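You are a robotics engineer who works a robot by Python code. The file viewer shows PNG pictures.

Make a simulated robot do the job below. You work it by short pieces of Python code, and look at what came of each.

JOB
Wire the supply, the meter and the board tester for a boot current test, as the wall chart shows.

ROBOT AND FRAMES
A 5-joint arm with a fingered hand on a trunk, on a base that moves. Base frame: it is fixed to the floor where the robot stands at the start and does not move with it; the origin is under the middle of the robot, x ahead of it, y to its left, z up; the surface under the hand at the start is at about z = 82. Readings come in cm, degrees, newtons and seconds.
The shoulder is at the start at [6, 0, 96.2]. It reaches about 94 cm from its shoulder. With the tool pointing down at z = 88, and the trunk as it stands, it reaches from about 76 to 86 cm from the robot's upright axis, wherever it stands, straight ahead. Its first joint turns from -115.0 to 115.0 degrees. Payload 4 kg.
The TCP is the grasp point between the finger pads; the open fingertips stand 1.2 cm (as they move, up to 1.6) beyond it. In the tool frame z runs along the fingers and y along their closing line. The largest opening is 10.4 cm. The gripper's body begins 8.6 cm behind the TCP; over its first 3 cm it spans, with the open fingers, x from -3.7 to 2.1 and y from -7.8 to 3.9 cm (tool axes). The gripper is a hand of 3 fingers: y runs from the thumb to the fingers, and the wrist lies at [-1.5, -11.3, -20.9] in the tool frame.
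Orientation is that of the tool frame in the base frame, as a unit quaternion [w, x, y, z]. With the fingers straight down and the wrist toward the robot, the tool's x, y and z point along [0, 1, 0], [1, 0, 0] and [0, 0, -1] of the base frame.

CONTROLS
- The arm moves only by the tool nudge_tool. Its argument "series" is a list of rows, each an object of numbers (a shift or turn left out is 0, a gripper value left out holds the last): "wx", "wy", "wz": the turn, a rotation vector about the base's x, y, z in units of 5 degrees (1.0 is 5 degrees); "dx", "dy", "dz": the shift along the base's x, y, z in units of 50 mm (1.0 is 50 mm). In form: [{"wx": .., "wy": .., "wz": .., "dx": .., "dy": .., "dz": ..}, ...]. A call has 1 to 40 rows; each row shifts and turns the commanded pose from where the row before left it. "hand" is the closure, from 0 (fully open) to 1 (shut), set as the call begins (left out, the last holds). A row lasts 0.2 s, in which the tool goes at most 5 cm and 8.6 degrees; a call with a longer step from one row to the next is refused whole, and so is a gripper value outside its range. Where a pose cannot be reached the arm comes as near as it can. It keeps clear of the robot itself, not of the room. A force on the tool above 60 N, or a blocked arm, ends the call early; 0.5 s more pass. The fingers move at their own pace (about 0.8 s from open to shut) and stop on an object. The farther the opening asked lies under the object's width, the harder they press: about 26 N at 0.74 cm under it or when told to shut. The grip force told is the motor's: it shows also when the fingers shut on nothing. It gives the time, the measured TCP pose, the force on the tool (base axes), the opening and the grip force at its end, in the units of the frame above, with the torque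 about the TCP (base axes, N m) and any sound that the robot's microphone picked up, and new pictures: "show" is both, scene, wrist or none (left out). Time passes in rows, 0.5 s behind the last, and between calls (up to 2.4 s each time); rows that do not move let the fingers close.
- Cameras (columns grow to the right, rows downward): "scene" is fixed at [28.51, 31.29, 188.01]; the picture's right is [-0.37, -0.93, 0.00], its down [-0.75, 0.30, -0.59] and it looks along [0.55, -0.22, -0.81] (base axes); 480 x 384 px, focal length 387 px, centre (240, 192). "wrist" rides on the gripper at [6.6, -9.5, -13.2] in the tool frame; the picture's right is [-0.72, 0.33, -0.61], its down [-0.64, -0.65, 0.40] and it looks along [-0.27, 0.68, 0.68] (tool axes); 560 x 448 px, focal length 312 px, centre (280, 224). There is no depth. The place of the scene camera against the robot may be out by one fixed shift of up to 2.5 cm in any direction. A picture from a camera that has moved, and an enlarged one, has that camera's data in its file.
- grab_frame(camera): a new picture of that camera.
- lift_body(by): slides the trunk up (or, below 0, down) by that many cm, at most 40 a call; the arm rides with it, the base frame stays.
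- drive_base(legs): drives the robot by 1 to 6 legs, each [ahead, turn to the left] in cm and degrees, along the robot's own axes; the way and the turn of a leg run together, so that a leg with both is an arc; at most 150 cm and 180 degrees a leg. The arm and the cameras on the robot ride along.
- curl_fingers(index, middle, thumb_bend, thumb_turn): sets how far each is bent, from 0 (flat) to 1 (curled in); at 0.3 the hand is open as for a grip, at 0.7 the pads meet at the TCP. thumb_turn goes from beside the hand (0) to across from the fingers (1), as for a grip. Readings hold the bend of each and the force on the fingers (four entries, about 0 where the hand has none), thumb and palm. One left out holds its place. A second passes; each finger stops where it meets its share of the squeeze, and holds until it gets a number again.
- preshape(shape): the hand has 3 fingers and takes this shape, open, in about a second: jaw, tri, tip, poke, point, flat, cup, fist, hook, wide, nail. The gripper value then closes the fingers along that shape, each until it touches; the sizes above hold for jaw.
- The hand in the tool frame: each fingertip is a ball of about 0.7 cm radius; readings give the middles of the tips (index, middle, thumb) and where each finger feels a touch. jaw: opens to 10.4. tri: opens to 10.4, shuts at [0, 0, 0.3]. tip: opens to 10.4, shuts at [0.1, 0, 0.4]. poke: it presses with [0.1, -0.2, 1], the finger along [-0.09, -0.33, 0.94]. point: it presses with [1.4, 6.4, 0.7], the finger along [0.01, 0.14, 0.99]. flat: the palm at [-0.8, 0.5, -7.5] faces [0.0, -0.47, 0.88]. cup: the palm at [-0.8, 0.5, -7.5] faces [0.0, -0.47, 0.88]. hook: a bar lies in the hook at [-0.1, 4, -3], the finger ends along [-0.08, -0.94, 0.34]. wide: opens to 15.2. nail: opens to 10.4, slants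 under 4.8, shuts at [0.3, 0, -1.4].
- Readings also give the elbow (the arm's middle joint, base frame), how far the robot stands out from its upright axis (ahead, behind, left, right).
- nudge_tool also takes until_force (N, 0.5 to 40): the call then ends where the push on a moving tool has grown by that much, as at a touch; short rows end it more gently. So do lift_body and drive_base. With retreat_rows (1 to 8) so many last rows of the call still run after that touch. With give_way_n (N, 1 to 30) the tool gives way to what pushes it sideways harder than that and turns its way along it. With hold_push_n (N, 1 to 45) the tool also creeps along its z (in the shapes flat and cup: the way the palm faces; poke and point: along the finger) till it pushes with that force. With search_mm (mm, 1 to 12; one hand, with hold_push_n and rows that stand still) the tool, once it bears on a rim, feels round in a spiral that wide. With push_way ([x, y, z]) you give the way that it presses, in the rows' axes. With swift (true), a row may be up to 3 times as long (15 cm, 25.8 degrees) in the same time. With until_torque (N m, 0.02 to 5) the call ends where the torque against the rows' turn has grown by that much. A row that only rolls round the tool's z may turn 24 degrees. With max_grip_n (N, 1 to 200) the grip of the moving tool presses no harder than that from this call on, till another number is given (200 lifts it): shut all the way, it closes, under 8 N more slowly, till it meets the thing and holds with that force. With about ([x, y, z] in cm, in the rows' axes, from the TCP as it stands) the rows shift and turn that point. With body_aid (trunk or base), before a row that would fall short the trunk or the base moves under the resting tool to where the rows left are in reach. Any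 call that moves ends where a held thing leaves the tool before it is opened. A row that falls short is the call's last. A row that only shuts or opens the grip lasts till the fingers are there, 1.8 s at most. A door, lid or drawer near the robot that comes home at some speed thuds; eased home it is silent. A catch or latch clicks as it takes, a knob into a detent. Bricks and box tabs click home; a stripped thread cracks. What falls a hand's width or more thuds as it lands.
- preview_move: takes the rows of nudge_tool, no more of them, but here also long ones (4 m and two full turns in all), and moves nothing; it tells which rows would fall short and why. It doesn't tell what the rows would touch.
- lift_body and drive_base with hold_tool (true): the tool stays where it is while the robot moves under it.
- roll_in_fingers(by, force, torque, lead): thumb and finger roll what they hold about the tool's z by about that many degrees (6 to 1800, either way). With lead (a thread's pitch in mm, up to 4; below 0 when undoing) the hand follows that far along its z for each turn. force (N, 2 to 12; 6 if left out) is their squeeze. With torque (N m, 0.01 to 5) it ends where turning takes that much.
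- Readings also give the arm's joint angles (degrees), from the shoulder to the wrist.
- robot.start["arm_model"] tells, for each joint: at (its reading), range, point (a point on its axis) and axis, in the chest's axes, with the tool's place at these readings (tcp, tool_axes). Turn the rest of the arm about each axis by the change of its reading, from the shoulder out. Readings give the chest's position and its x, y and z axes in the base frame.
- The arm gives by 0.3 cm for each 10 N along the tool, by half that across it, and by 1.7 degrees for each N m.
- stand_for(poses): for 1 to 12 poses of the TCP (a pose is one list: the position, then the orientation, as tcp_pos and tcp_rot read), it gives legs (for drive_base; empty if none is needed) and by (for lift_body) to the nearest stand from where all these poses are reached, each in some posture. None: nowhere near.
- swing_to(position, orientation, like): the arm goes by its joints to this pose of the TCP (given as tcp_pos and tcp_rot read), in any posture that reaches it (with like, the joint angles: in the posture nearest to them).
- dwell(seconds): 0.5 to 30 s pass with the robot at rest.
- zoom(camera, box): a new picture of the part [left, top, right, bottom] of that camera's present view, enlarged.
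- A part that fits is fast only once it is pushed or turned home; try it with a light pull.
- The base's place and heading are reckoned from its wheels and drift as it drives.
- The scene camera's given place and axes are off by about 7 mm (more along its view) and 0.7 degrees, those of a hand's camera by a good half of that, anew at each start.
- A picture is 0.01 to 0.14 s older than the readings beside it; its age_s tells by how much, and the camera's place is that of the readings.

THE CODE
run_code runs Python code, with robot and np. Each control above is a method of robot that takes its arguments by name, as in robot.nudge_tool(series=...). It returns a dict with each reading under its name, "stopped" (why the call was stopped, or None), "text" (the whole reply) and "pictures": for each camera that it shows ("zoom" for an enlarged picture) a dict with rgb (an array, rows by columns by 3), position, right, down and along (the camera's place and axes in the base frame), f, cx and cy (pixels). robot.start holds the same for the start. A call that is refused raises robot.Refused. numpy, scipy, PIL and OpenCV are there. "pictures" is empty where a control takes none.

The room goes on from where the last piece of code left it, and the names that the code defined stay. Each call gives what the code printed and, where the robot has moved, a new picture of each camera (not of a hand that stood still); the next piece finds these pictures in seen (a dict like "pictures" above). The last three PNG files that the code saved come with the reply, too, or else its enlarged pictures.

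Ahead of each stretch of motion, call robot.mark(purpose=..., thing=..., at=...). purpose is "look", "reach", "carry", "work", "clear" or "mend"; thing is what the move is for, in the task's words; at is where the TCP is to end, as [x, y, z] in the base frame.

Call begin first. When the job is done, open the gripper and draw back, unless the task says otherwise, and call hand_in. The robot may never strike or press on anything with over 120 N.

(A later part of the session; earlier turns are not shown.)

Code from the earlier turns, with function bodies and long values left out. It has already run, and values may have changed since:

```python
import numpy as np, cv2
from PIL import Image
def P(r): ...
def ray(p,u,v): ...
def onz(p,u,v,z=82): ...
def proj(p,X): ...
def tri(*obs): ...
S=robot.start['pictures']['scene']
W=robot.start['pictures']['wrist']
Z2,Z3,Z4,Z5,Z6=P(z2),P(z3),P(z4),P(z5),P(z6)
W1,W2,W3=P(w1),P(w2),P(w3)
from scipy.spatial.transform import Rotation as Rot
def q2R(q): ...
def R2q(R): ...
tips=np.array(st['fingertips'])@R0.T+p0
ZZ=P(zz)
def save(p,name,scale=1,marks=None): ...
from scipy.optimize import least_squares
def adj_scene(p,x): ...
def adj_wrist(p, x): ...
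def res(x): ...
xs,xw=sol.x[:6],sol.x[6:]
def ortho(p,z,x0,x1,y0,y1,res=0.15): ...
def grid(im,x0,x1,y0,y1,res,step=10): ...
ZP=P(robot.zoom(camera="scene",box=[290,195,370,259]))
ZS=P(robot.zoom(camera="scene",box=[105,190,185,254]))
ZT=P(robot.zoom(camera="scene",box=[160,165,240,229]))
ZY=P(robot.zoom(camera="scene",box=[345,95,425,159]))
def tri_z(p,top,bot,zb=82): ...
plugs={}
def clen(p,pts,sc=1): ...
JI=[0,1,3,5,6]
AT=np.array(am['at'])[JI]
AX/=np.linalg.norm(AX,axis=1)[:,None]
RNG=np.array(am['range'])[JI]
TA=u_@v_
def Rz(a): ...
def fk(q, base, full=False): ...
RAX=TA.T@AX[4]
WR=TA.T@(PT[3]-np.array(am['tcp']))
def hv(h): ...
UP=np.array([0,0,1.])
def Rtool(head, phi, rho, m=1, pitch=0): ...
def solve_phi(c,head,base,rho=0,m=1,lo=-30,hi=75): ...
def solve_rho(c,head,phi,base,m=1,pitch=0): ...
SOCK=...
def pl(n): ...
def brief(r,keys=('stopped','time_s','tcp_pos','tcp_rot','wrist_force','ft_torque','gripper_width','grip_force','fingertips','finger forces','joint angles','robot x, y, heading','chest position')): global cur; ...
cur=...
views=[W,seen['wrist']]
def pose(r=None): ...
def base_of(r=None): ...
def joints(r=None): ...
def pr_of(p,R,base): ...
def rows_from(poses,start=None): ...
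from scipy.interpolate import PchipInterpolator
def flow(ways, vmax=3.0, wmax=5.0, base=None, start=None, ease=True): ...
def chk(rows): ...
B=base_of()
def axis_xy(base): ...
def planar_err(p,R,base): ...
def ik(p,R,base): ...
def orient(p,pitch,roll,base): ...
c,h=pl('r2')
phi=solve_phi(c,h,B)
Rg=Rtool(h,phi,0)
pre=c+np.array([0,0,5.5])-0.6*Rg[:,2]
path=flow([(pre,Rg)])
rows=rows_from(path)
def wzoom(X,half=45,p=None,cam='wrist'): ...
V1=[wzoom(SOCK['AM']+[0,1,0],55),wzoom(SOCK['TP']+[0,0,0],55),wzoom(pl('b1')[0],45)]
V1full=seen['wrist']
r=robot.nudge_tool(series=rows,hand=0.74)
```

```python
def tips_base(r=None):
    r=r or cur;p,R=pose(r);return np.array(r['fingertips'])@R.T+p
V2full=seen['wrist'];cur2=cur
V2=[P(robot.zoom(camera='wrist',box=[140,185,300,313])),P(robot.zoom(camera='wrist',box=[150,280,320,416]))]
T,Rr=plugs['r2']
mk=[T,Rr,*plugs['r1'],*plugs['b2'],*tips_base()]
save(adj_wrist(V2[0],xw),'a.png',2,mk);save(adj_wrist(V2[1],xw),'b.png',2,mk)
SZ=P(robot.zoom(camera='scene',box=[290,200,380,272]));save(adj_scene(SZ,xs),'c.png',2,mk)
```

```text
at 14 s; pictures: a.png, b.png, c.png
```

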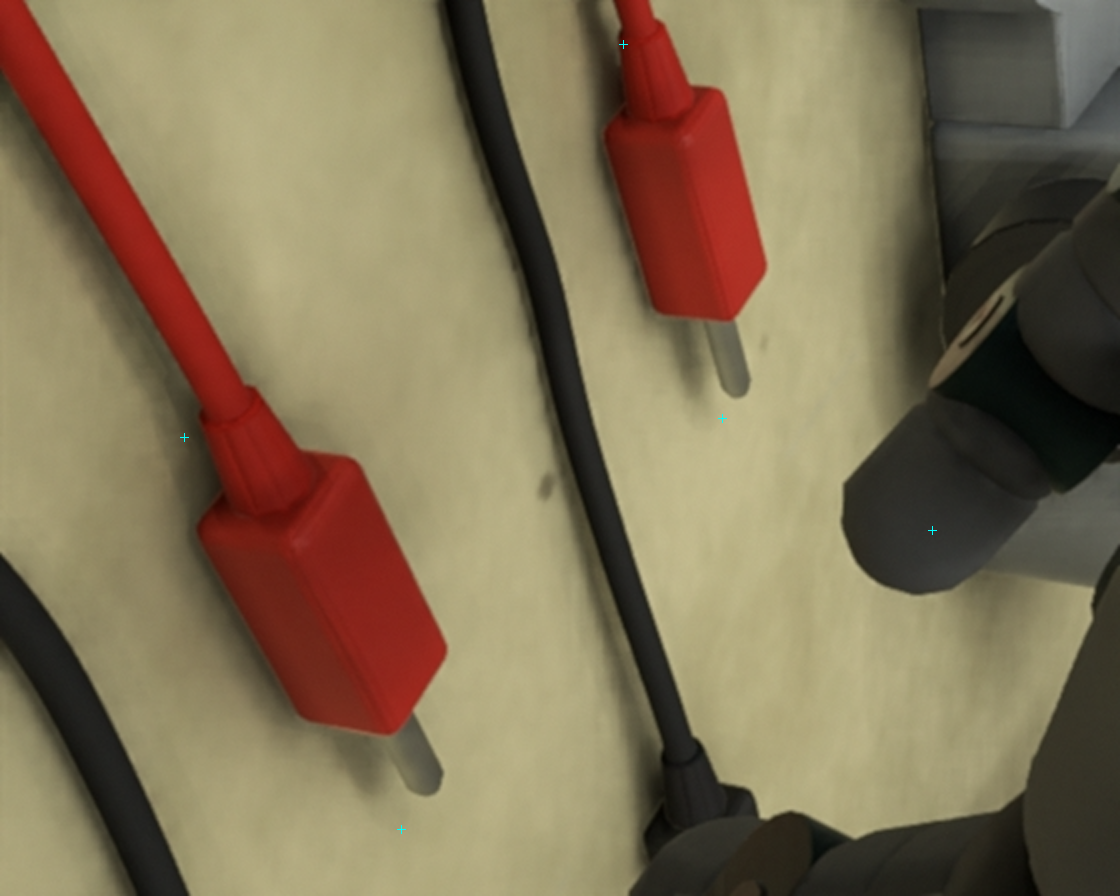

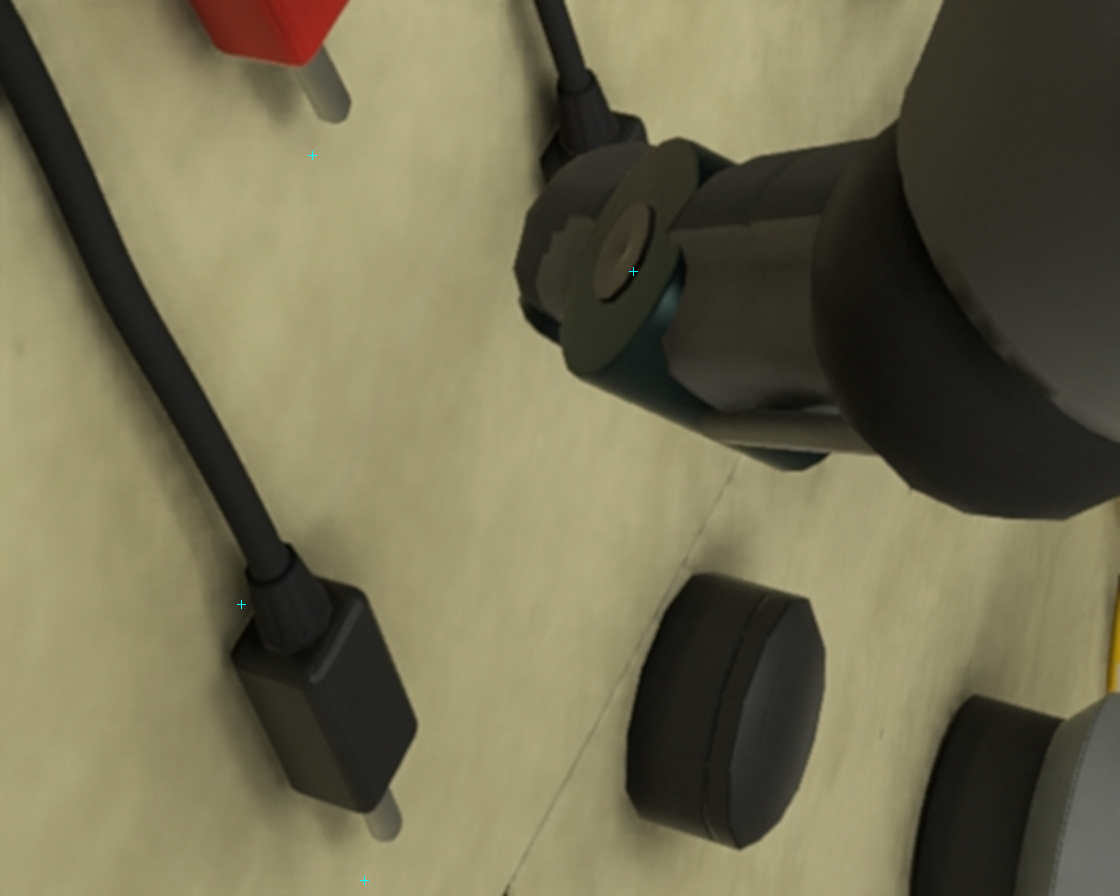

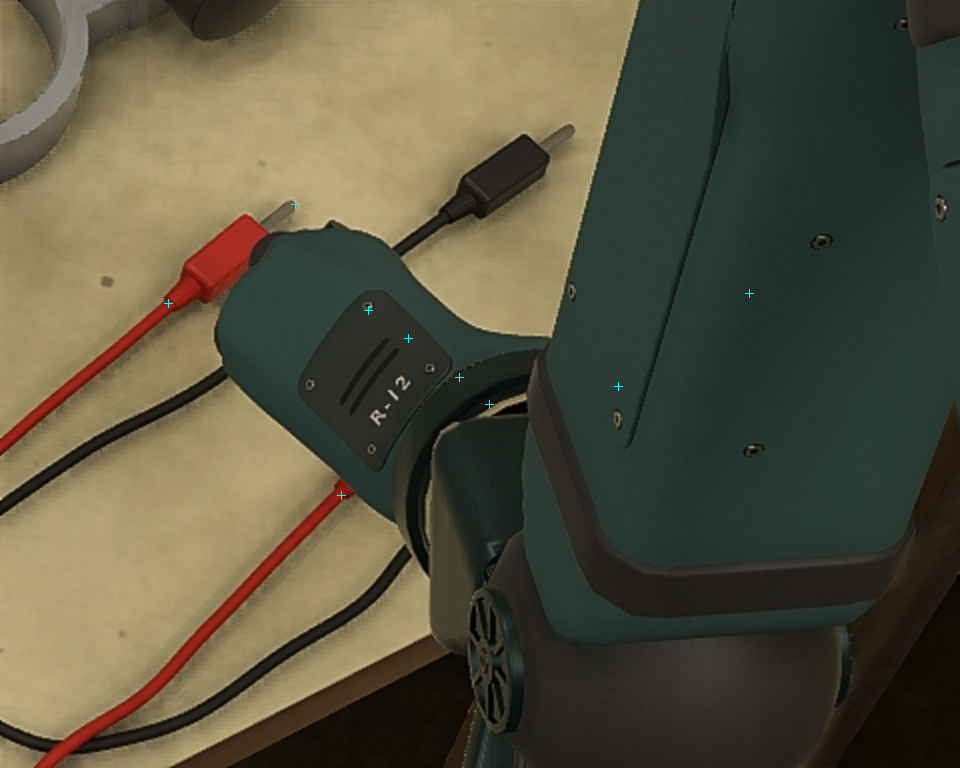

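```python
OBS=[]  # (name, picture, u, v, camera kind, stand, sigma px)
def ob(p,kind,stand,sc=1,sig=1.0,**pts):
    for n,(u,v) in pts.items(): OBS.append((n,p,u/sc,v/sc,kind,stand,sig))
ob(ZP,'s',0,2.5,1.0,r1t=(408,366),r2t=(640,611),b1t=(800,258),b2t=(1047,491),r1r=(239,501),r2r=(481,768),b1r=(626,379),b2r=(870,618),k1=(483,513))
ob(V2[0],'w',1,2,1.5,r2t=(425,778),r2r=(226,404),r1t=(736,384),r1r=(640,26),b1r=(682,753),k1=(546,486))
ob(V2[1],'w',1,2,1.5,b2t=(385,825),b2r=(268,562))
ob(V1[2],'w',1,1,2,b1t=(369,394),b1r=(208,353),k1=(40,333))
ob(V1[0],'w',1,1,1.5,SP=(47,101),AM=(246,245),CO=(368,332),VO=(483,416))
ob(V1[1],'w',1,1,1.5,VO=(97,85),TP=(279,217),TM=(407,309))
ob(ZS,'s',0,2.5,1.0,SM=(162,677),EA=(346,601),SP=(526,526),AM=(795,415),CO=(967,344),VO=(1137,273))
ob(Z2,'s',0,1,0.8,TP=(373.5,166.5),TM=(414.5,149.5))
ob(W1,'w',0,1,1.0,EA=(14,119),SP=(73,162),AM=(156,223),CO=(208,261),VO=(258,297),TP=(335,354),TM=(389,393))
ob(W2,'w',0,1,2,b2t=(322,384))
ob(S,'s',0,2.5,0.6,pole=(624,470),pTL=(517,166),dot=(447,224));ob(W,'w',0,1,0.8,pole=(199,192),pTL=(358,1.5),dot=(289.5,5));ob(V1full,'w',1,1,0.8,pole=(182,250),pTL=(368,34),dot=(292,34))
ob(ZY,'s',0,2.5,2,y2t=(180,454))
TIPOBS=[(V2[0],918/2,520/2,tips_base(cur2)[0],'w',1,9),(ZZ,40,154.5,tips[0],'s',0,5),(ZZ,76,146,tips[1],'s',0,5),(ZZ,175,349,tips[2],'s',0,5),(W,285,212,tips[0],'w',0,2.5),(W,302.5,228.5,tips[1],'w',0,2.5)]
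PTS={}
def drift(p,d):
    # d = (dx,dy,dtheta) about the point (30,0)
    Rm=Rz(d[2]);c0=np.array([30.,0,0]);q=dict(p);q['position']=Rm@(np.array(p['position'])-c0)+c0+[d[0],d[1],0]
    for k in('right','down','along'): q[k]=Rm@np.array(p[k])
    return q
def bundle(ref,fixz=None,verbose=True):
    global xs,xw,DR,PTS,PE
    names=[n for n in dict.fromkeys(o[0] for o in OBS) if sum(o[0]==n for o in OBS)>1 or n in('SM',)]
    stands=[s for s in sorted({o[5] for o in OBS if o[4]=='w'}) if s!=ref]
    keys=list(dict.fromkeys(tuple(np.round(o[1]['position'],2)) for o in OBS if o[4]=='w'))
    def cam(p,kind,st,x):
        if kind=='s': return adj_scene(p,x[:6])
        q=adj_wrist(p,x[6:12]);k=tuple(np.round(p['position'],2))
        if k in keys: i=12+3*len(stands)+6*keys.index(k);q=adj_wrist(q,x[i:i+6])
        return q if st==ref else drift(q,x[12+3*stands.index(st):][:3])
    n0=12+3*len(stands)+6*len(keys)
    X0=[]
    for n in names:
        if n in PTS: X0.append(PTS[n]);continue
        os_=[o for o in OBS if o[0]==n]
        X0.append(tri(*[(adj_scene(o[1],xs) if o[4]=='s' else adj_wrist(o[1],xw),o[2],o[3]) for o in os_])[0] if len(os_)>1 else SOCK[n])
    def res(x):
        Xs=dict(zip(names,x[n0:].reshape(-1,3)));r=[];cache={}
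        for n,p,u,v,kind,st,sig in OBS:
            if n in Xs:
                if id(p) not in cache: cache[id(p)]=cam(p,kind,st,x)
                r+=list((proj(cache[id(p)],Xs[n])-[u,v])/sig)
        for p,u,v,X,kind,st,sig in TIPOBS:
            if kind=='w': r+=list((proj(adj_wrist(p,x[6:12]),X)-[u,v])/sig)
            else:
                X2=X if st==ref else drift(dict(position=X,right=X,down=X,along=X),x[12+3*stands.index(st):][:3])['position']
                r+=list((proj(adj_scene(p,x[:6]),X2)-[u,v])/sig)
        zs=[Xs[n][2] for n in('r1t','r2t','b1t','b2t','r1r','r2r','b1r','b2r') if n in Xs];r+=list((np.array(zs)-np.mean(zs))/0.04)
        if fixz: r.append((np.mean(zs)-fixz)/0.06)
        zs=[Xs[n][2] for n in('SM','EA','SP','AM','CO','VO','TP','TM') if n in Xs];r+=list((np.array(zs)-np.mean(zs))/0.04)
        r+=list((Xs['SM']+Xs['SP']-2*Xs['EA'])/0.03)+list((Xs['AM']+Xs['VO']-2*Xs['CO'])/0.03)
        r+=list(x[:3]/1.6)+list(x[3:6]/0.6)+list(x[6:9]/0.3)+list(x[9:12]/0.35)
        r+=list((x[12:12+3*len(stands)].reshape(-1,3)/[0.5,0.5,0.6]).ravel())
        r+=list((x[12+3*len(stands):n0].reshape(-1,6)/[0.05,0.05,0.05,0.12,0.12,0.12]).ravel())
        return np.array(r)
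    s_=least_squares(res,np.r_[xs,xw,np.zeros(n0-12),np.ravel(X0)],loss='soft_l1',f_scale=2)
    x=s_.x;xs,xw=x[:6],x[6:12];DR=dict(zip(stands,x[12:12+3*len(stands)].reshape(-1,3)));PTS=dict(zip(names,x[n0:].reshape(-1,3)))
    sd=np.sqrt(np.diag(np.linalg.inv(s_.jac.T@s_.jac)));PE=dict(zip(names,sd[n0:].reshape(-1,3)))
    print('scene',xs,'wrist',xw,'+-',sd[6:12],'drift',DR,'rms',np.sqrt(np.mean(s_.fun**2)).round(2),'max',np.abs(s_.fun).max().round(1))
    if verbose:
        for n in names: print(n,PTS[n],PE[n])
    return s_
s_=bundle(1)
```

```text
scene [-0.2   1.23 -0.51  0.03  0.29 -0.14] wrist [ 0.47  0.07  0.12 -0.02  0.05  0.02] +- [0.12 0.11 0.27 0.19 0.22 0.21] drift {0: array([0.62, 0.07, 0.02])} rms 0.33 max 1.6
r1t [ 79.81 -15.14  82.53] [0.26 0.14 0.17]
r2t [ 72.77 -16.67  82.54] [0.24 0.15 0.17]
b1t [ 79.04 -24.27  82.53] [0.26 0.17 0.17]
b2t [ 72.05 -26.03  82.53] [0.26 0.19 0.17]
r1r [ 78.19 -10.2   82.52] [0.24 0.14 0.16]
r2r [ 70.78 -11.83  82.53] [0.23 0.14 0.17]
b1r [ 77.79 -19.3   82.53] [0.26 0.15 0.17]
b2r [ 70.81 -21.    82.52] [0.25 0.17 0.17]
k1 [ 76.33 -15.12  81.91] [0.26 0.15 0.18]
SP [96.7  37.59 85.86] [0.47 0.34 0.52]
AM [97.24 31.81 85.85] [0.47 0.3  0.52]
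CO [97.61 28.01 85.85] [0.47 0.27 0.52]
VO [97.98 24.22 85.85] [0.47 0.24 0.52]
TP [98.57 17.82 85.85] [0.48 0.2  0.52]
TM [99.04 13.04 85.85] [0.49 0.19 0.52]
SM [95.96 45.16 85.85] [0.46 0.4  0.52]
EA [96.33 41.37 85.85] [0.46 0.37 0.52]
pole [ 85.19   6.49 103.29] [0.43 0.17 0.57]
pTL [113.57   7.49 123.31] [0.59 0.21 0.24]
dot [117.97  15.08 114.54] [0.7  0.24 0.31]
at 14 s; pictures: none, as the robot has not moved
```

```python
TIPZ=np.array([0,-0.06,0.37])
def plug_from(t,rr,g=3.1):
    a=(t-rr);a[2]=0;a/=np.linalg.norm(a);mid=(t+rr)/2
    return mid+a*(2.615-g),np.degrees(np.arctan2(a[1],a[0]))
def grasp_pose(c,h,base,zc,m=1,rho=0):
    phi=30
    for i in range(3):
        R=Rtool(h,phi,rho,m);p=np.r_[c[:2],zc]-R@TIPZ;phi=solve_phi(p,h,base,rho,m)
    R=Rtool(h,phi,rho,m);return np.r_[c[:2],zc]-R@TIPZ,R,phi
B=base_of();c,h=plug_from(PTS['r2t'],PTS['r2r']);pg,Rg,phi=grasp_pose(c,h,B,82.62);print(c,h,pg,phi)
p0,_=pose();top=pg+[0,0,0.5]
path=flow([(np.r_[pg[:2],pg[2]+2.5],Rg),(top,Rg)],vmax=0.55,ease=False)+[(top-[0,0,0.08*i],Rg) for i in range(1,12)]
rows=rows_from(path);chk(rows)
robot.mark(purpose='reach',thing='red lead, near plug',at=[float(x) for x in pg])
r=robot.nudge_tool(series=rows,hand=0.795,until_force=2.0);brief(r);print(tips_base())
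V3=P(robot.zoom(camera='wrist',box=[190,220,350,348]));save(adj_wrist(V3,xw),'a.png',2,[PTS['r2t'],PTS['r2r'],*tips_base()])
```

```text
[ 71.59 -13.8   82.53] -67.73459861840556 [ 71.56 -13.56  82.91] 38.745287157199044
21 rows, max step 0.53 0.31
stopped : stopped in row 17: the force on the tool changed by as much as was asked; the commanded pose now lies on the row's line, as far along as the tool got
time_s : 18.2
tcp_pos : [71.56, -13.41, 83.13]
tcp_rot : [0.276, 0.524, 0.784, -0.185]
wrist_force : [-1.2, 0.6, 2.5]
ft_torque : [-0.04, -0.03, 0.02]
gripper_width : 2.04
grip_force : 0.1
fingertips : [[-0.02, 1.67, 0.39], [-0.88, -0.43, -4.67], [0.04, -1.77, 0.23]]
finger forces : [2.2, 0.0, 0.0, 0.0, 0.0, 0.0]
joint angles : [22.5, 63.3, 0.0, 129.0, 0.0, -63.7, -53.3]
robot x, y, heading : [23.9, 0.98, 4.9]
chest position : [23.75, 1.06, 124.05]
* touch : [[0.33, 1.88, 1.27], None, None]
* joints allow a turn about the tool's z of : [0.0, 0.0]
* stopped in row 17 : the force on the tool changed by as much as was asked; the commanded pose now lies on the row's line, as far along as the tool got
[[ 73.2  -13.01  82.84]
 [ 70.31 -11.5   87.32]
 [ 69.97 -14.19  82.93]]
at 18 s; pictures: scene, wrist, a.png
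```

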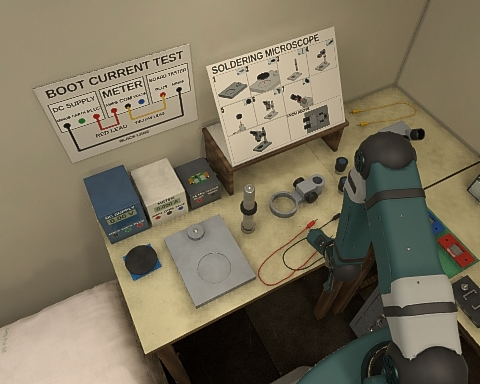

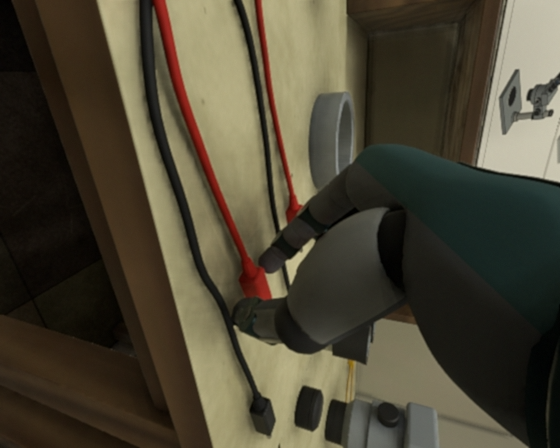

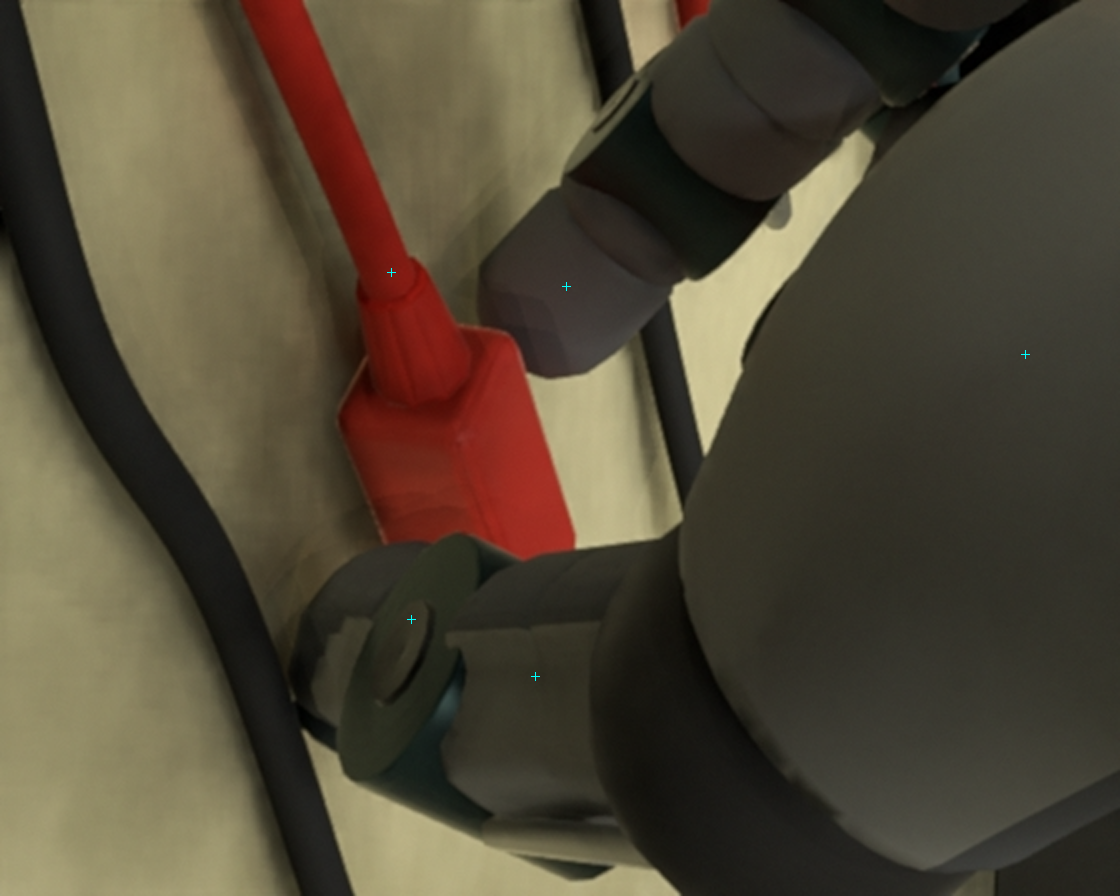

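```python
ZT0=81.93
V3cur=cur
r=robot.nudge_tool(series=[dict(dz=0.004),dict(),dict(),dict()],hand=1.0,max_grip_n=22);brief(r);print(tips_base())
V4=P(robot.zoom(camera='wrist',box=[210,235,330,331]));save(adj_wrist(V4,xw),'a.png',2,[PTS['r2t'],PTS['r2r'],*tips_base()])
```

```text
stopped : None
time_s : 20.1
tcp_pos : [71.58, -13.42, 83.14]
tcp_rot : [0.276, 0.524, 0.784, -0.185]
wrist_force : [0.1, 0.0, 2.3]
ft_torque : [0.01, -0.05, -0.01]
gripper_width : 0.64
grip_force : 22.2
fingertips : [[0.03, 0.81, 0.44], [-0.92, -0.39, -5.7], [-0.09, -1.23, 0.2]]
finger forces : [21.4, 0.1, 0.1, 0.0, 19.6, 0.1]
joint angles : [22.5, 63.2, 0.0, 129.0, 0.0, -63.7, -53.3]
robot x, y, heading : [23.9, 0.98, 4.9]
chest position : [23.76, 1.06, 124.05]
* mean force : [0.6, -0.21, 3.1]
* touch : [[0.2, 0.58, 0.47], None, [0.02, -0.63, 0.23]]
* joints allow a turn about the tool's z of : [0.0, 0.0]
[[ 72.42 -13.34  82.78]
 [ 70.13 -10.93  88.16]
 [ 70.52 -14.07  83.04]]
at 20 s; pictures: scene, wrist, a.png
```

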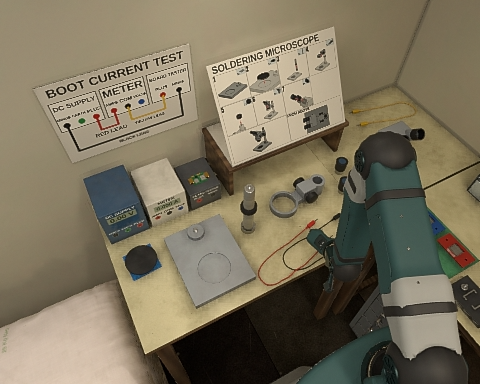

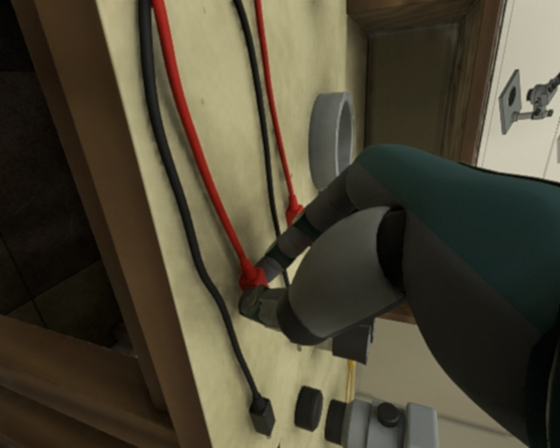

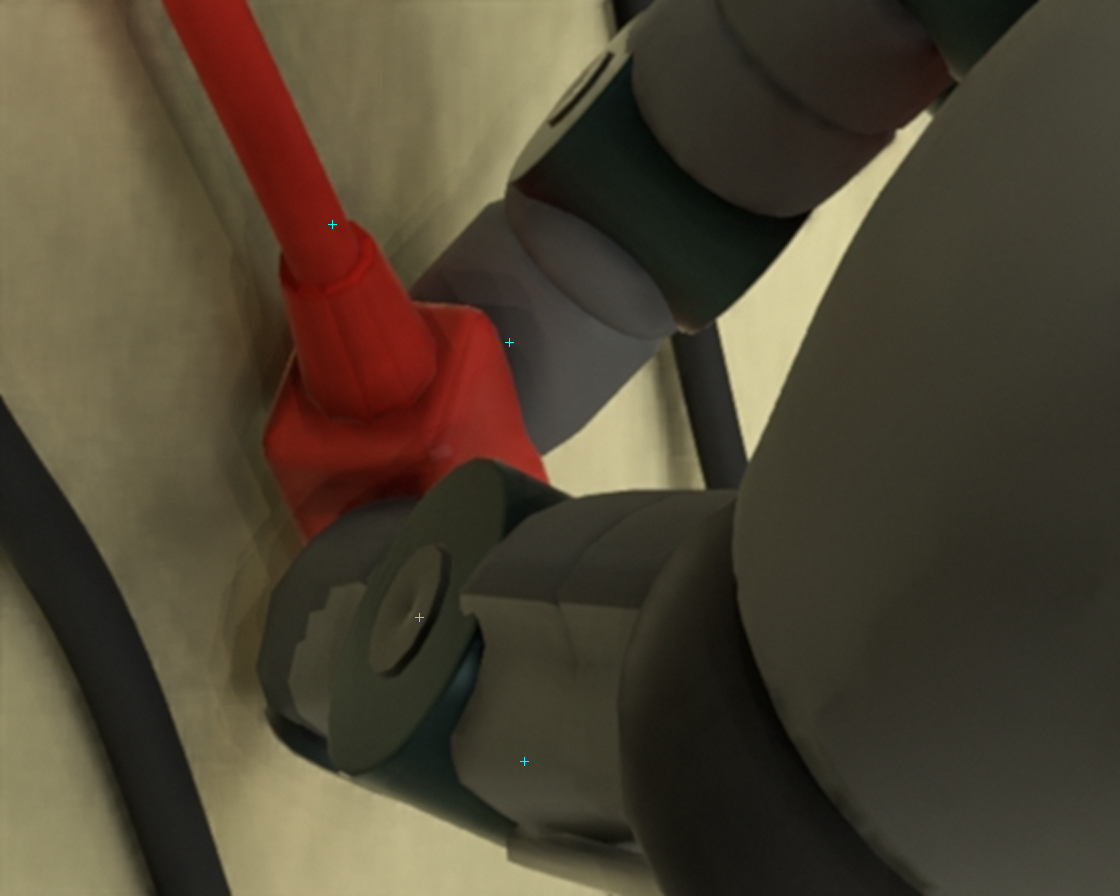

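```python
def to_tool(p,r=None):
    # the picture's camera in the tool frame, with the calibration
    t,R=pose(r);q=adj_wrist(p,xw);q['position']=R.T@(q['position']-t)
    for k in('right','down','along'): q[k]=R.T@q[k]
    return q
def onx(p,u,v,x):
    o,d=ray(p,u,v);return o+d*(x-o[0])/d[0]
wt=to_tool(seen['wrist']);print({k:v for k,v in wt.items() if k!='rgb'})
for n,uv,x in [('DIP',(276.4,255.4),0.1),('PIP',(306,228),0.2),('MCP',(358,185),0.5),('knuckle top',(375,146),0.5),('IP',(264,306),0),('MP',(296,322),0),('thenar',(345,268),0)]:
    print(n,onx(wt,*uv,x))
Image.fromarray(cv2.resize(seen['wrist']['rgb'],None,fx=2,fy=2,interpolation=cv2.INTER_CUBIC)).save('a.png')
```

```text
{'position': array([  5.99,  -9.36, -13.36]), 'right': array([-0.72,  0.33, -0.61]), 'down': array([-0.64, -0.65,  0.4 ]), 'along': array([-0.27,  0.68,  0.68]), 'f': 312.3, 'cx': 280.0, 'cy': 224.0, 'age_s': 0.023}
DIP [ 0.1   1.72 -0.26]
PIP [ 0.2   2.66 -2.54]
MCP [ 0.5   3.21 -6.32]
knuckle top [ 0.5   6.43 -6.84]
IP [ 0.   -1.98 -1.2 ]
MP [ 0.   -3.53 -4.25]
thenar [ 0.   -1.62 -6.24]
at 20 s; pictures: a.png
```

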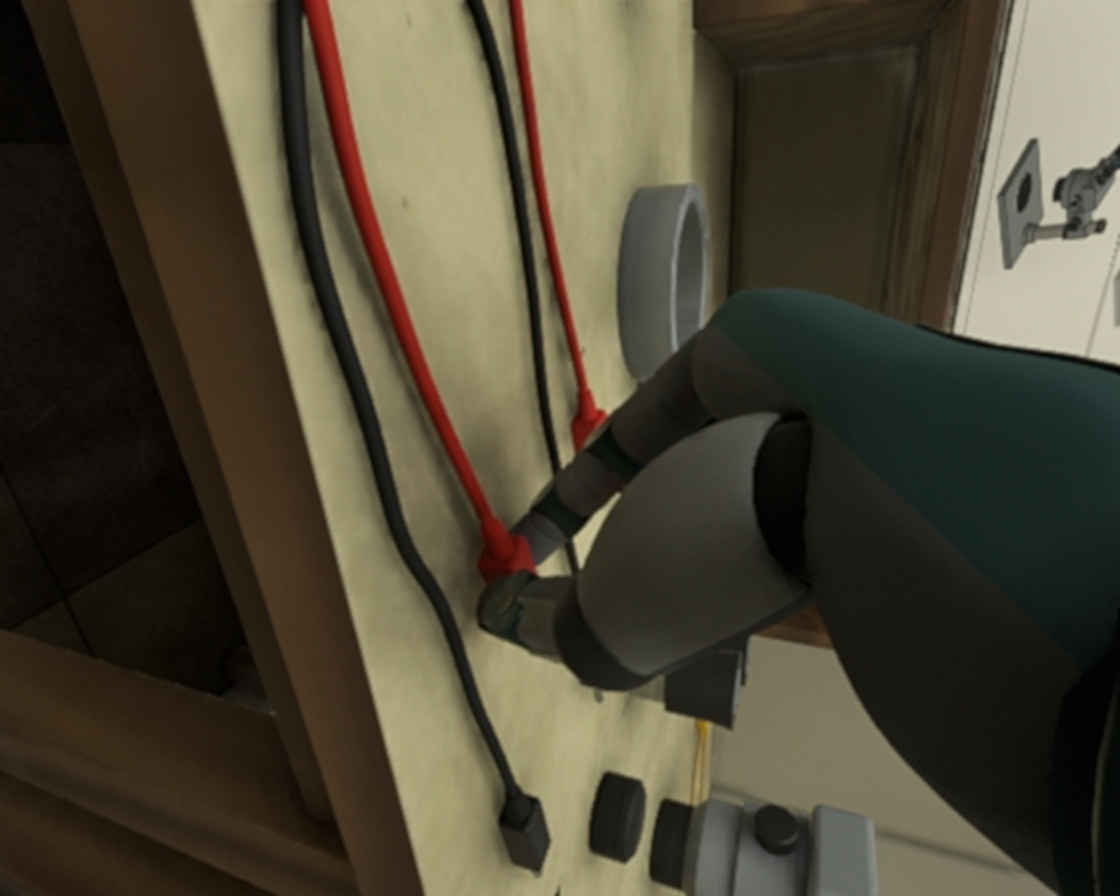

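```python
def caps(a,b,ra,rb,n=4): return [(*(np.array(a)+(np.array(b)-np.array(a))*t),ra+(rb-ra)*t) for t in np.linspace(0,1,n)]
def hand_model(op=0.0):
    H={}
    H['index']=caps((0,0.9+op,0.5),(0.1,1.6+op,-0.8),0.8,0.8,2)+caps((0.1,1.6+op,-0.8),(0.2,2.5+op*0.8,-2.9),0.85,0.9)+caps((0.2,2.5+op*0.8,-2.9),(0.6,3.0,-7.2),0.95,1.2)
    H['middle']=caps((-1.1,3.0,-7.2),(-1.1,2.6,-3.0),1.2,0.95)+caps((-1.1,2.6,-3),(-1,0.2,-2.8),0.95,0.9)+caps((-1,0.2,-2.8),(-0.9,-0.4,-5.2),0.9,0.8)
    H['thumb']=caps((0,-1.2-op,0.25),(0,-2.0-op,-1.4),0.9,1.0,3)+caps((0,-2-op,-1.4),(0,-3.3-op*0.6,-4.4),1.0,1.3)+caps((0,-3.0,-5.2),(0,-2.4,-8.5),1.7,1.9)
    H['palm']=caps((-0.4,2.0,-8),(-1.2,-4.5,-12),2.4,3.0)+caps((-1.5,-5.5,-13.2),WR,3.3,3.8,5)
    H['cam']=[(6.5,-9.8,-13.7,1.7)]+caps((6.0,-9.8,-14.2),(1.5,-8.5,-16.5),0.9,1.0)
    return {k:np.array(v) for k,v in H.items()}
def sd_box(P_,c,h,half):
    q=np.abs((P_-np.array(c))@Rz(h))-np.array(half);return np.linalg.norm(np.maximum(q,0),axis=1)+np.minimum(q.max(1),0)
def sd_cyl(P_,c,r,z0,z1):
    q=np.stack([np.linalg.norm(P_[:,:2]-np.array(c[:2]),axis=1)-r,np.abs(P_[:,2]-(z0+z1)/2)-(z1-z0)/2],1);return np.linalg.norm(np.maximum(q,0),axis=1)+np.minimum(q.max(1),0)
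s=adj_scene(S,xs);zs_=adj_scene(ZS,xs);zt_=adj_scene(ZT,xs);z2_=adj_scene(Z2,xs)
HF=np.degrees(np.arctan2(PTS['TM'][0]-PTS['SM'][0],PTS['SM'][1]-PTS['TM'][1]));print('face heading',HF)
def onface(p,u,v,X):
    o,d=ray(p,u,v);n=hv(HF);return o+d*((X-o)@n)/(d@n)
print('tops',onface(zs_,523/2.5,182/2.5,PTS['SP']),onface(zs_,620/2.5,245/2.5,PTS['AM']),onface(z2_,345,152,PTS['TP']),onface(z2_,439,118,PTS['TM']),'feet',onface(zs_,667/2.5,579/2.5,PTS['SP']),onface(zs_,725/2.5,555/2.5,PTS['AM']))
print('plate',[onz(s,u/2.5,v/2.5,84.0) for u,v in[(412,597),(549,536),(639,689),(491,764)]],'bolt',onz(z2_,361,252,86.6),'stand',onz(s,582/2.5,487/2.5,81.93),onz(s,582/2.5,424/2.5,98))
EXTRA={}
def obstacles(Q):
    n=hv(HF);d={}
    d['post']=np.minimum(sd_cyl(Q,PTS['pole'],1.7,81,103.4),sd_cyl(Q,PTS['pole'],2.6,91.5,96))
    d['supply']=sd_box(Q,np.r_[(PTS['EA']+8.5*n)[:2],88.9],HF,(8.5,6.1,7.3))
    d['meter']=sd_box(Q,np.r_[(PTS['CO']+7.5*n)[:2],87.9],HF,(7.5,6.1,6.1))
    d['tester']=sd_box(Q,np.r_[((PTS['TP']+PTS['TM'])/2+5.5*n)[:2],86.4],HF,(5.5,5.4,4.5))
    d['plate']=np.minimum(sd_box(Q,(79.8,21.6,83),HF,(11.8,9.3,1.2)),np.minimum(sd_cyl(Q,(88.7,22.4),2.5,82,85.6),sd_cyl(Q,(88.7,22.4),0.6,82,86.8)))
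    d['stand']=np.minimum(sd_box(Q,(109.3,-13.6,90),HF,(10.2,21.6,8.3)),sd_box(Q,(111,-13.5,111),HF,(8,20.5,13)))
    d['ring']=sd_box(Q,(89.5,-13,84),HF,(5.5,10.5,3.5))
    d['disc']=sd_cyl(Q,(86.3,40),5.2,81,84.3)
    for k,f in EXTRA.items(): d[k]=f(Q)
    return d
def clear(path,op=0.0,base=None,lim=3.0,table=False):
    base=base or base_of();H=hand_model(op);best={}
    for i,(p,R) in enumerate(path):
        parts={k:(v[:,:3]@R.T+p,v[:,3]) for k,v in H.items()}
        q,e=ik(p,R,base);J=fk(q,base,True)[2];fa=np.array(caps(J[3],J[2],3.8,5,10));parts['forearm']=(fa[:,:3],fa[:,3])
        if e>0.05 or (q<RNG[:,0]).any() or (q>RNG[:,1]).any(): print('row',i,'ik',q,e)
        for k,(Q,rad) in parts.items():
            ob_=obstacles(Q)
            if table: ob_['bench']=Q[:,2]-ZT0
            for o,dv in ob_.items():
                m=(dv-rad).min()
                if m<best.get(o,(1e9,))[0]: best[o]=(round(float(m),1),k,i)
    return {k:v for k,v in best.items() if v[0]<lim}
B=base_of();PHI=38.7
def ins_pose(X,phi,back,up=0,m=1,base=None):
    base=base or base_of();c=X-hv(HF)*(1.8+back)+UP*up
    rho=solve_rho(c,HF,phi,base,m);R=Rtool(HF,phi,rho,m);return c-R@np.array([0,0,0.6]),R
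for k in['AM','SP','SM','TP']:
    print(k,[clear([ins_pose(PTS[k],PHI,b)],op,table=True) for b,op in[(2.2,0),(0,0.6)]])
for ph in(15,20,25,30): print('TM',ph,[clear([ins_pose(PTS['TM'],ph,b)],op) for b,op in[(2.2,0),(0,0.6)]])
p0,R0_=pose();hov=ins_pose(PTS['AM'],PHI,4.0,4.5)
pr0=np.array(pr_of(p0,R0_,B));pr1=np.array(pr_of(*hov,B));print(pr0,pr1)
mid=(np.array([76,19,97.]),pr1)
path=flow([(p0+[0,0.3,3.5],pr0),(np.array([73,-3,96.]),pr0*0.55+pr1*0.45),mid],vmax=2.5,wmax=5);rows=rows_from(path);chk(rows)
print(clear(path,lim=5));print(robot.preview_move(series=rows_from(path+flow([hov],start=path[-1])))['text'])
pm,Rm=path[-1];print(Rm.T@(s['position']-pm)/np.linalg.norm(s['position']-pm))
```

```text
face heading 5.473865503998669
tops [96.91 35.31 96.68] [97.03 34.01 93.64] [98.3  20.62 90.31] [99.34  9.95 89.56] feet [96.91 35.34 81.98] [97.03 34.06 81.98]
plate [array([90.34, 31.86, 84.  ]), array([92.35, 13.37, 84.  ]), array([69.01, 11.04, 84.  ]), array([67.05, 29.47, 84.  ])] bolt [88.59 22.44 86.6 ] stand [99.3   6.17 81.93] [97.11  6.8  98.  ]
AM [{'plate': (1.7, 'index', 0), 'disc': (2.1, 'index', 0), 'bench': (2.7, 'index', 0)}, {'supply': (2.1, 'index', 0), 'meter': (1.1, 'index', 0), 'disc': (2.6, 'index', 0), 'bench': (2.4, 'index', 0)}]
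SP [{'disc': (0.9, 'index', 0), 'bench': (2.8, 'index', 0)}, {'supply': (1.1, 'index', 0), 'meter': (2.0, 'thumb', 0), 'disc': (1.6, 'index', 0), 'bench': (2.5, 'index', 0)}]
SM [{'disc': (1.8, 'thumb', 0), 'bench': (2.8, 'index', 0)}, {'supply': (1.1, 'index', 0), 'bench': (2.6, 'index', 0)}]
TP [{'plate': (0.1, 'index', 0), 'bench': (2.6, 'index', 0)}, {'post': (2.6, 'cam', 0), 'meter': (2.3, 'middle', 0), 'tester': (1.1, 'index', 0), 'plate': (1.2, 'index', 0), 'bench': (2.3, 'index', 0)}]
TM 15 [{'post': (1.1, 'cam', 0), 'tester': (2.9, 'middle', 0), 'plate': (1.9, 'index', 0)}, {'post': (1.8, 'cam', 0), 'meter': (1.9, 'palm', 0), 'tester': (0.7, 'middle', 0)}]
TM 20 [{'post': (0.7, 'cam', 0), 'plate': (1.8, 'index', 0)}, {'post': (1.0, 'cam', 0), 'meter': (2.6, 'palm', 0), 'tester': (1.0, 'index', 0)}]
TM 25 [{'post': (0.5, 'cam', 0), 'plate': (1.6, 'index', 0)}, {'post': (0.2, 'cam', 0), 'tester': (1.0, 'index', 0), 'plate': (2.9, 'index', 0)}]
TM 30 [{'post': (0.5, 'cam', 0), 'plate': (1.5, 'index', 0)}, {'post': (-0.3, 'cam', 0), 'tester': (1.0, 'index', 0), 'plate': (2.6, 'index', 0)}]
[128.52 -53.21] [147.13 -88.55]
20 rows, max step 2.61 6.35
{}
every row is in reach
fingertips at the last pose, as now bent (base frame): [[91.1, 31.9, 90.1], [87.9, 33.3, 95.3], [91.3, 30.3, 91.3]]
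[-0.16 -0.31 -0.94]
at 20 s; pictures: scene, wrist
```

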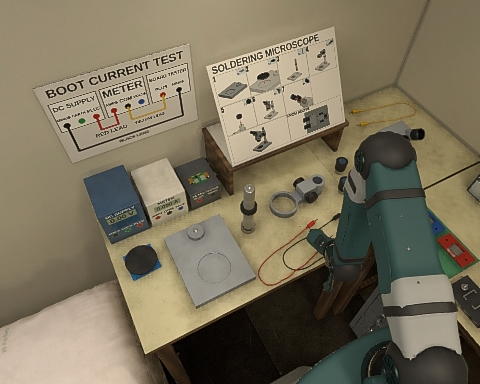

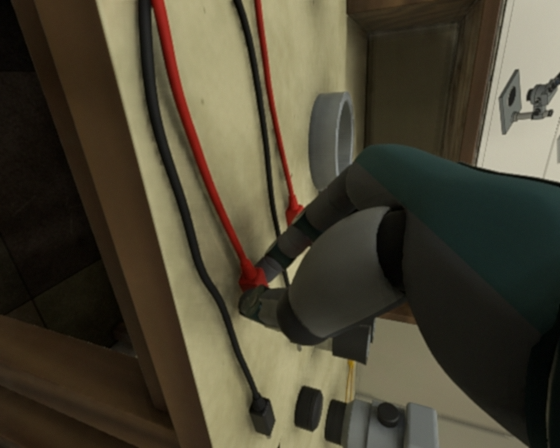

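```python
V4cur=cur
robot.mark(purpose='carry',thing='red lead, first plug to meter AMPS',at=[float(x) for x in ins_pose(PTS['AM'],PHI,0)[0]])
r=robot.nudge_tool(series=rows);brief(r);print(path[-1][0])
p,R=pose();A0=np.array([-np.cos(np.radians(PHI)),0,np.sin(np.radians(PHI))]);C0=np.array([0.2,0,0.7])
pred=[p+R@(C0+A0*t) for t in(3.5,1.9,-0.9,-1.9)]
V5=P(robot.zoom(camera='wrist',box=[210,235,330,331]));V5cur=cur;V5full=seen['wrist']
S5=wzoom(pred[1],40,adj_scene(S,xs),'scene')
save(adj_wrist(V5,xw),'a.png',2,pred);save(adj_scene(S5,xs),'b.png',2,pred)
```

```text
stopped : None
time_s : 24.6
tcp_pos : [75.91, 18.89, 96.89]
tcp_rot : [0.323, -0.097, 0.911, -0.238]
wrist_force : [0.1, 0.4, 0.1]
ft_torque : [0.0, -0.03, 0.01]
gripper_width : 0.8
grip_force : 9.8
fingertips : [[0.14, 0.87, 0.45], [-0.77, -0.26, -5.89], [0.02, -1.25, 0.29]]
finger forces : [9.3, 0.0, 0.0, 0.1, 9.1, 0.1]
joint angles : [-19.4, 34.6, 0.0, 125.8, 0.0, -13.3, -88.8]
robot x, y, heading : [23.9, 0.98, 4.9]
chest position : [23.78, 1.08, 124.05]
* touch : [[0.16, 0.5, 0.37], None, [0.01, -0.78, 0.32]]
* joints allow a turn about the tool's z of : [10.0, -10.0]
[76. 19. 97.]
at 25 s; pictures: scene, wrist, a.png, b.png
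```

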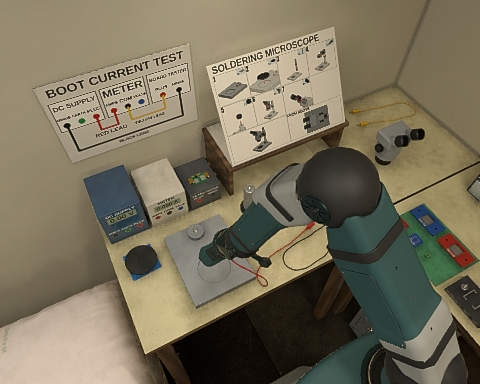

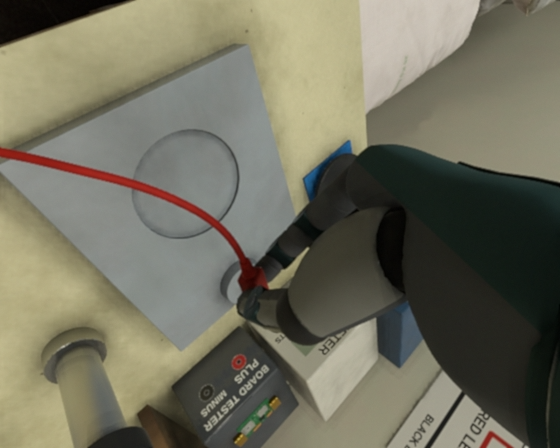

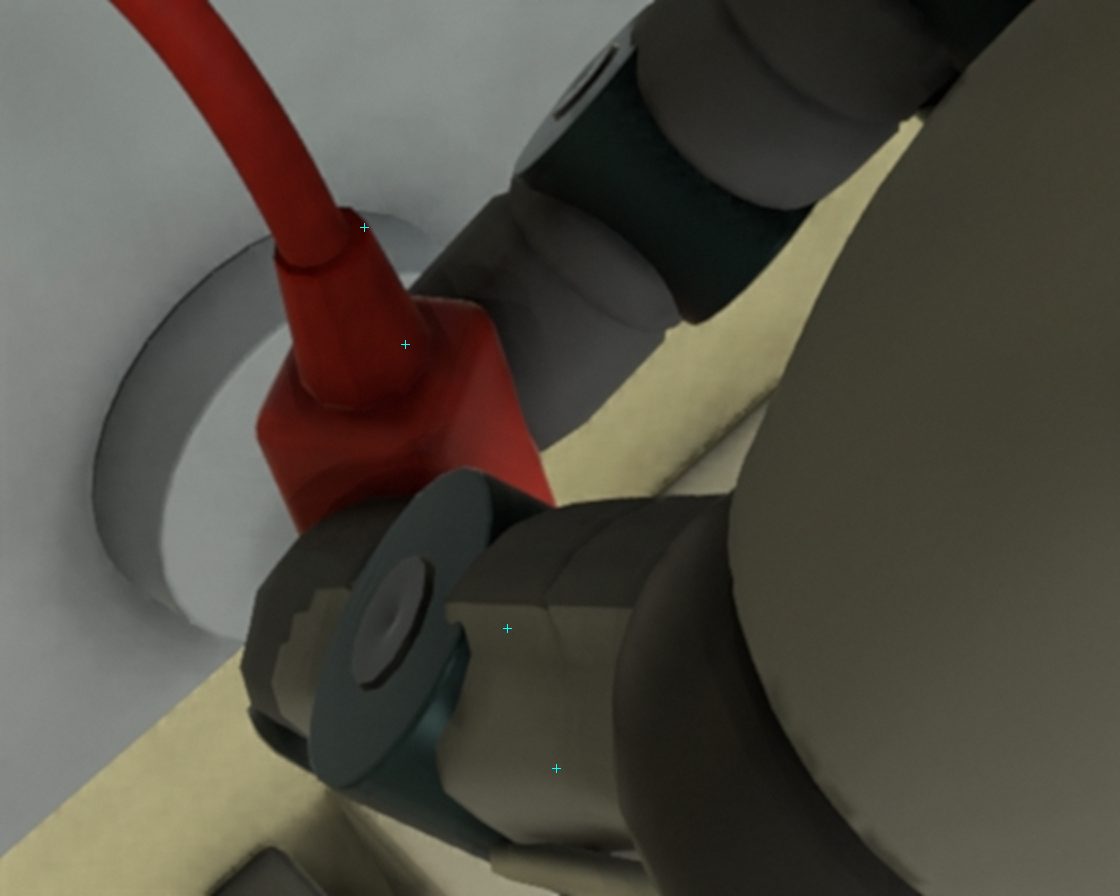

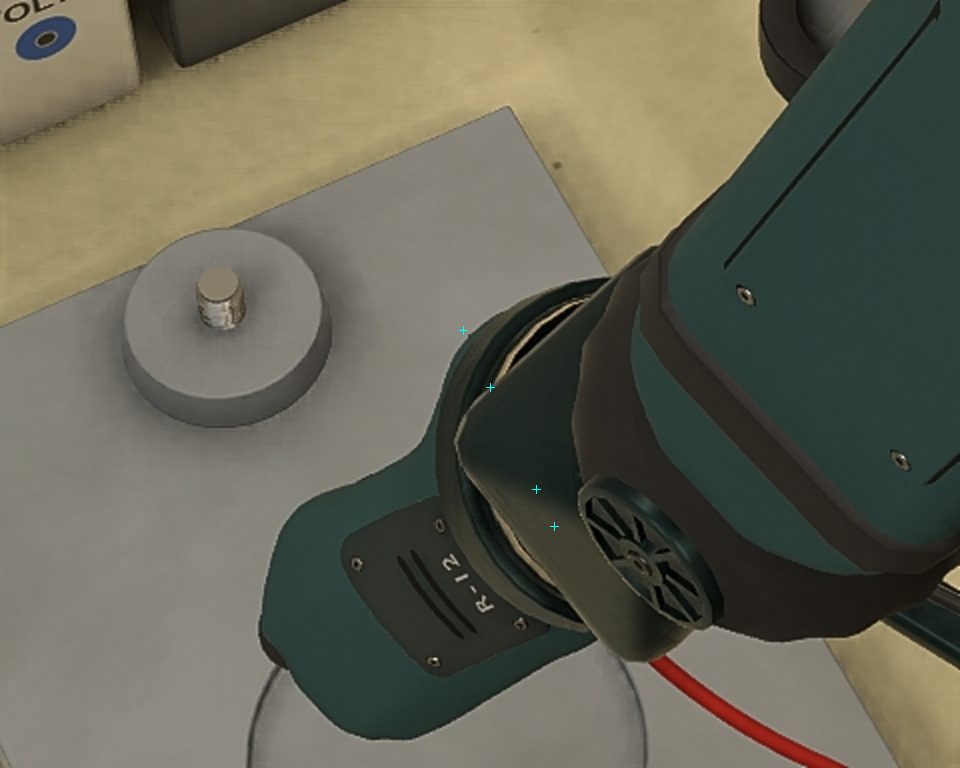

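```python
from skimage import measure
```

```text
Traceback (most recent call last):
  File "code24", line 2, in <module>
    from skimage import measure
ModuleNotFoundError: No module named 'skimage'
at 25 s; pictures: none, as the robot has not moved
```

```python
from scipy import ndimage as ndi
# plug frame: x along the pin, origin at the body's middle
DIM=np.array([1.4,0.6,0.6,0.15,1.0,0.45,0.27])  # half length, half width, half height, rounding, relief length, relief radii
def plug_sdf(Q,D):
    q=np.abs(Q)-(D[:3]-D[3]);b=np.linalg.norm(np.maximum(q,0),axis=-1)+np.minimum(q.max(-1),0)-D[3]
    s_=(-Q[...,0]-D[0]);rad=np.linalg.norm(Q[...,1:],axis=-1);k=(D[6]-D[5])/D[4]
    q=np.stack([(rad-(D[5]+k*s_))/np.hypot(1,k),np.maximum(s_-D[4],-s_-0.2)],-1);c=np.linalg.norm(np.maximum(q,0),axis=-1)+np.minimum(q.max(-1),0)
    pin=np.hypot(rad,Q[...,0]-np.clip(Q[...,0],0,D[0]+1.4))-0.2
    return np.minimum(np.minimum(b,c),pin)
def rays(p,uv):
    d=np.array(p['along'])+np.outer((uv[:,0]-p['cx'])/p['f'],p['right'])+np.outer((uv[:,1]-p['cy'])/p['f'],p['down'])
    return np.array(p['position']),d/np.linalg.norm(d,axis=1)[:,None]
def sil_res(p,uv,c,R,D):
    o,d=rays(p,uv);o=(o-c)@R;d=d@R;t0=-(d@o);t=t0[:,None]+np.linspace(-3.2,3.2,65)
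    v=plug_sdf(o+t[...,None]*d[:,None],D);tb=t[np.arange(len(t)),v.argmin(1)]
    t=tb[:,None]+np.linspace(-0.1,0.1,41);return plug_sdf(o+t[...,None]*d[:,None],D).min(1)
def chroma(p,col):
    im=p['rgb'].astype(float)+2
    if col=='r': return (im[...,0]-im[...,1])/(im[...,0]+im[...,1])
    return (im[...,1]-im[...,2])/(im[...,1]+im[...,2])
def contour(p,col,th,polys,sc=2,step=3):
    m=cv2.resize(cv2.GaussianBlur(chroma(p,col).astype(np.float32),(0,0),0.7),None,fx=4,fy=4,interpolation=cv2.INTER_CUBIC)>th
    cs,_=cv2.findContours(m.astype(np.uint8),cv2.RETR_EXTERNAL,cv2.CHAIN_APPROX_NONE);c=np.vstack([k[:,0] for k in cs if len(k)>300]).astype(float)
    c=((c+0.5)/4)[::step*4];keep=np.zeros(len(c),bool)
    for (x0,y0,x1,y1) in polys: keep|=(c[:,0]*sc>x0)&(c[:,0]*sc<x1)&(c[:,1]*sc>y0)&(c[:,1]*sc<y1)
    return c[keep]
def draw_plug(p,c,R,D,name,uv=None,sc=2):
    im=cv2.resize(np.ascontiguousarray(p['rgb']),None,fx=sc,fy=sc,interpolation=cv2.INTER_CUBIC)
    if im.mean()<140: im=(255*(im/255.)**0.7).astype(np.uint8)
    def line(Q,col=(0,255,255)):
        w=proj(p,np.array(Q)@R.T+c)*sc;cv2.polylines(im,[np.round(w*8).astype(np.int32)],False,col,1,cv2.LINE_AA,3)
    e=D[:3]-D[3]*0.3
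    for sy in(-1,1):
        for sz in(-1,1): line([[-e[0],sy*e[1],sz*e[2]],[e[0],sy*e[1],sz*e[2]]])
    for sx in(-1,1): line([[sx*e[0],a*e[1],b*e[2]] for a,b in[(-1,-1),(-1,1),(1,1),(1,-1),(-1,-1)]])
    th=np.linspace(0,2*np.pi,40)
    for x,rr in[(-D[0],D[5]),(-D[0]-D[4],D[6]),(D[0]+1.4,0.2)]: line(np.stack([x+0*th,rr*np.cos(th),rr*np.sin(th)],1),(255,255,0))
    if uv is not None:
        for u,v in uv*sc: cv2.circle(im,(int(u),int(v)),1,(0,255,0),-1)
    if name: Image.fromarray(im).save(name)
    return im
pA=adj_wrist(V2[0],xw);pB=adj_wrist(V3,xw)
uvA=contour(V2[0],'r',0.33,[(150,415,215,800),(245,385,500,800),(150,440,500,800)])
uvA1=contour(V2[0],'r',0.33,[(580,40,800,340)])
uvB=contour(V3,'r',0.33,[(300,295,385,530),(415,255,600,530)])
def fitdims(x):
    D=x[:7];r=[]
    for uv,p,k in[(uvA,pA,0),(uvB,pB,1),(uvA1,pA,2)]:
        y=x[7+4*k:11+4*k];r.append(sil_res(p,uv,y[:3],Rz(y[3]),D)/0.015);r.append([(y[2]-ZT0-D[2])/0.03])
    r.append((x[7:11]-x[11:15])/[0.06,0.06,0.06,0.3]);r.append((D-DIM)/0.2)
    return np.concatenate(r)
c2,h2=plug_from(PTS['r2t'],PTS['r2r'],2.8);c1,h1=plug_from(PTS['r1t'],PTS['r1r'],2.8)
s_=least_squares(fitdims,np.r_[DIM,c2,h2,c2,h2,c1,h1],loss='soft_l1',diff_step=1e-5,x_scale=0.1);x=s_.x
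print(x[:7],x[7:].reshape(3,4),c2,h2,c1,h1,np.sqrt(np.mean(s_.fun**2)))
DIMF=x[:7].copy();R2TAB=x[11:15].copy();R1TAB=x[15:19].copy()
draw_plug(pA,x[7:10],Rz(x[10]),DIMF,'a.png',np.vstack([uvA,uvA1]));draw_plug(pB,x[11:14],Rz(x[14]),DIMF,'b.png',uvB);
```

```text
[1.38 0.57 0.57 0.17 1.04 0.41 0.26] [[ 71.75 -14.1   82.51 -67.61]
 [ 71.71 -14.11  82.51 -67.51]
 [ 78.99 -12.53  82.49 -70.86]] [ 71.71 -14.08  82.53] -67.73459861840556 [ 78.94 -12.49  82.53] -71.8151188345064 1.5493794249765322
at 25 s; pictures: a.png, b.png
```

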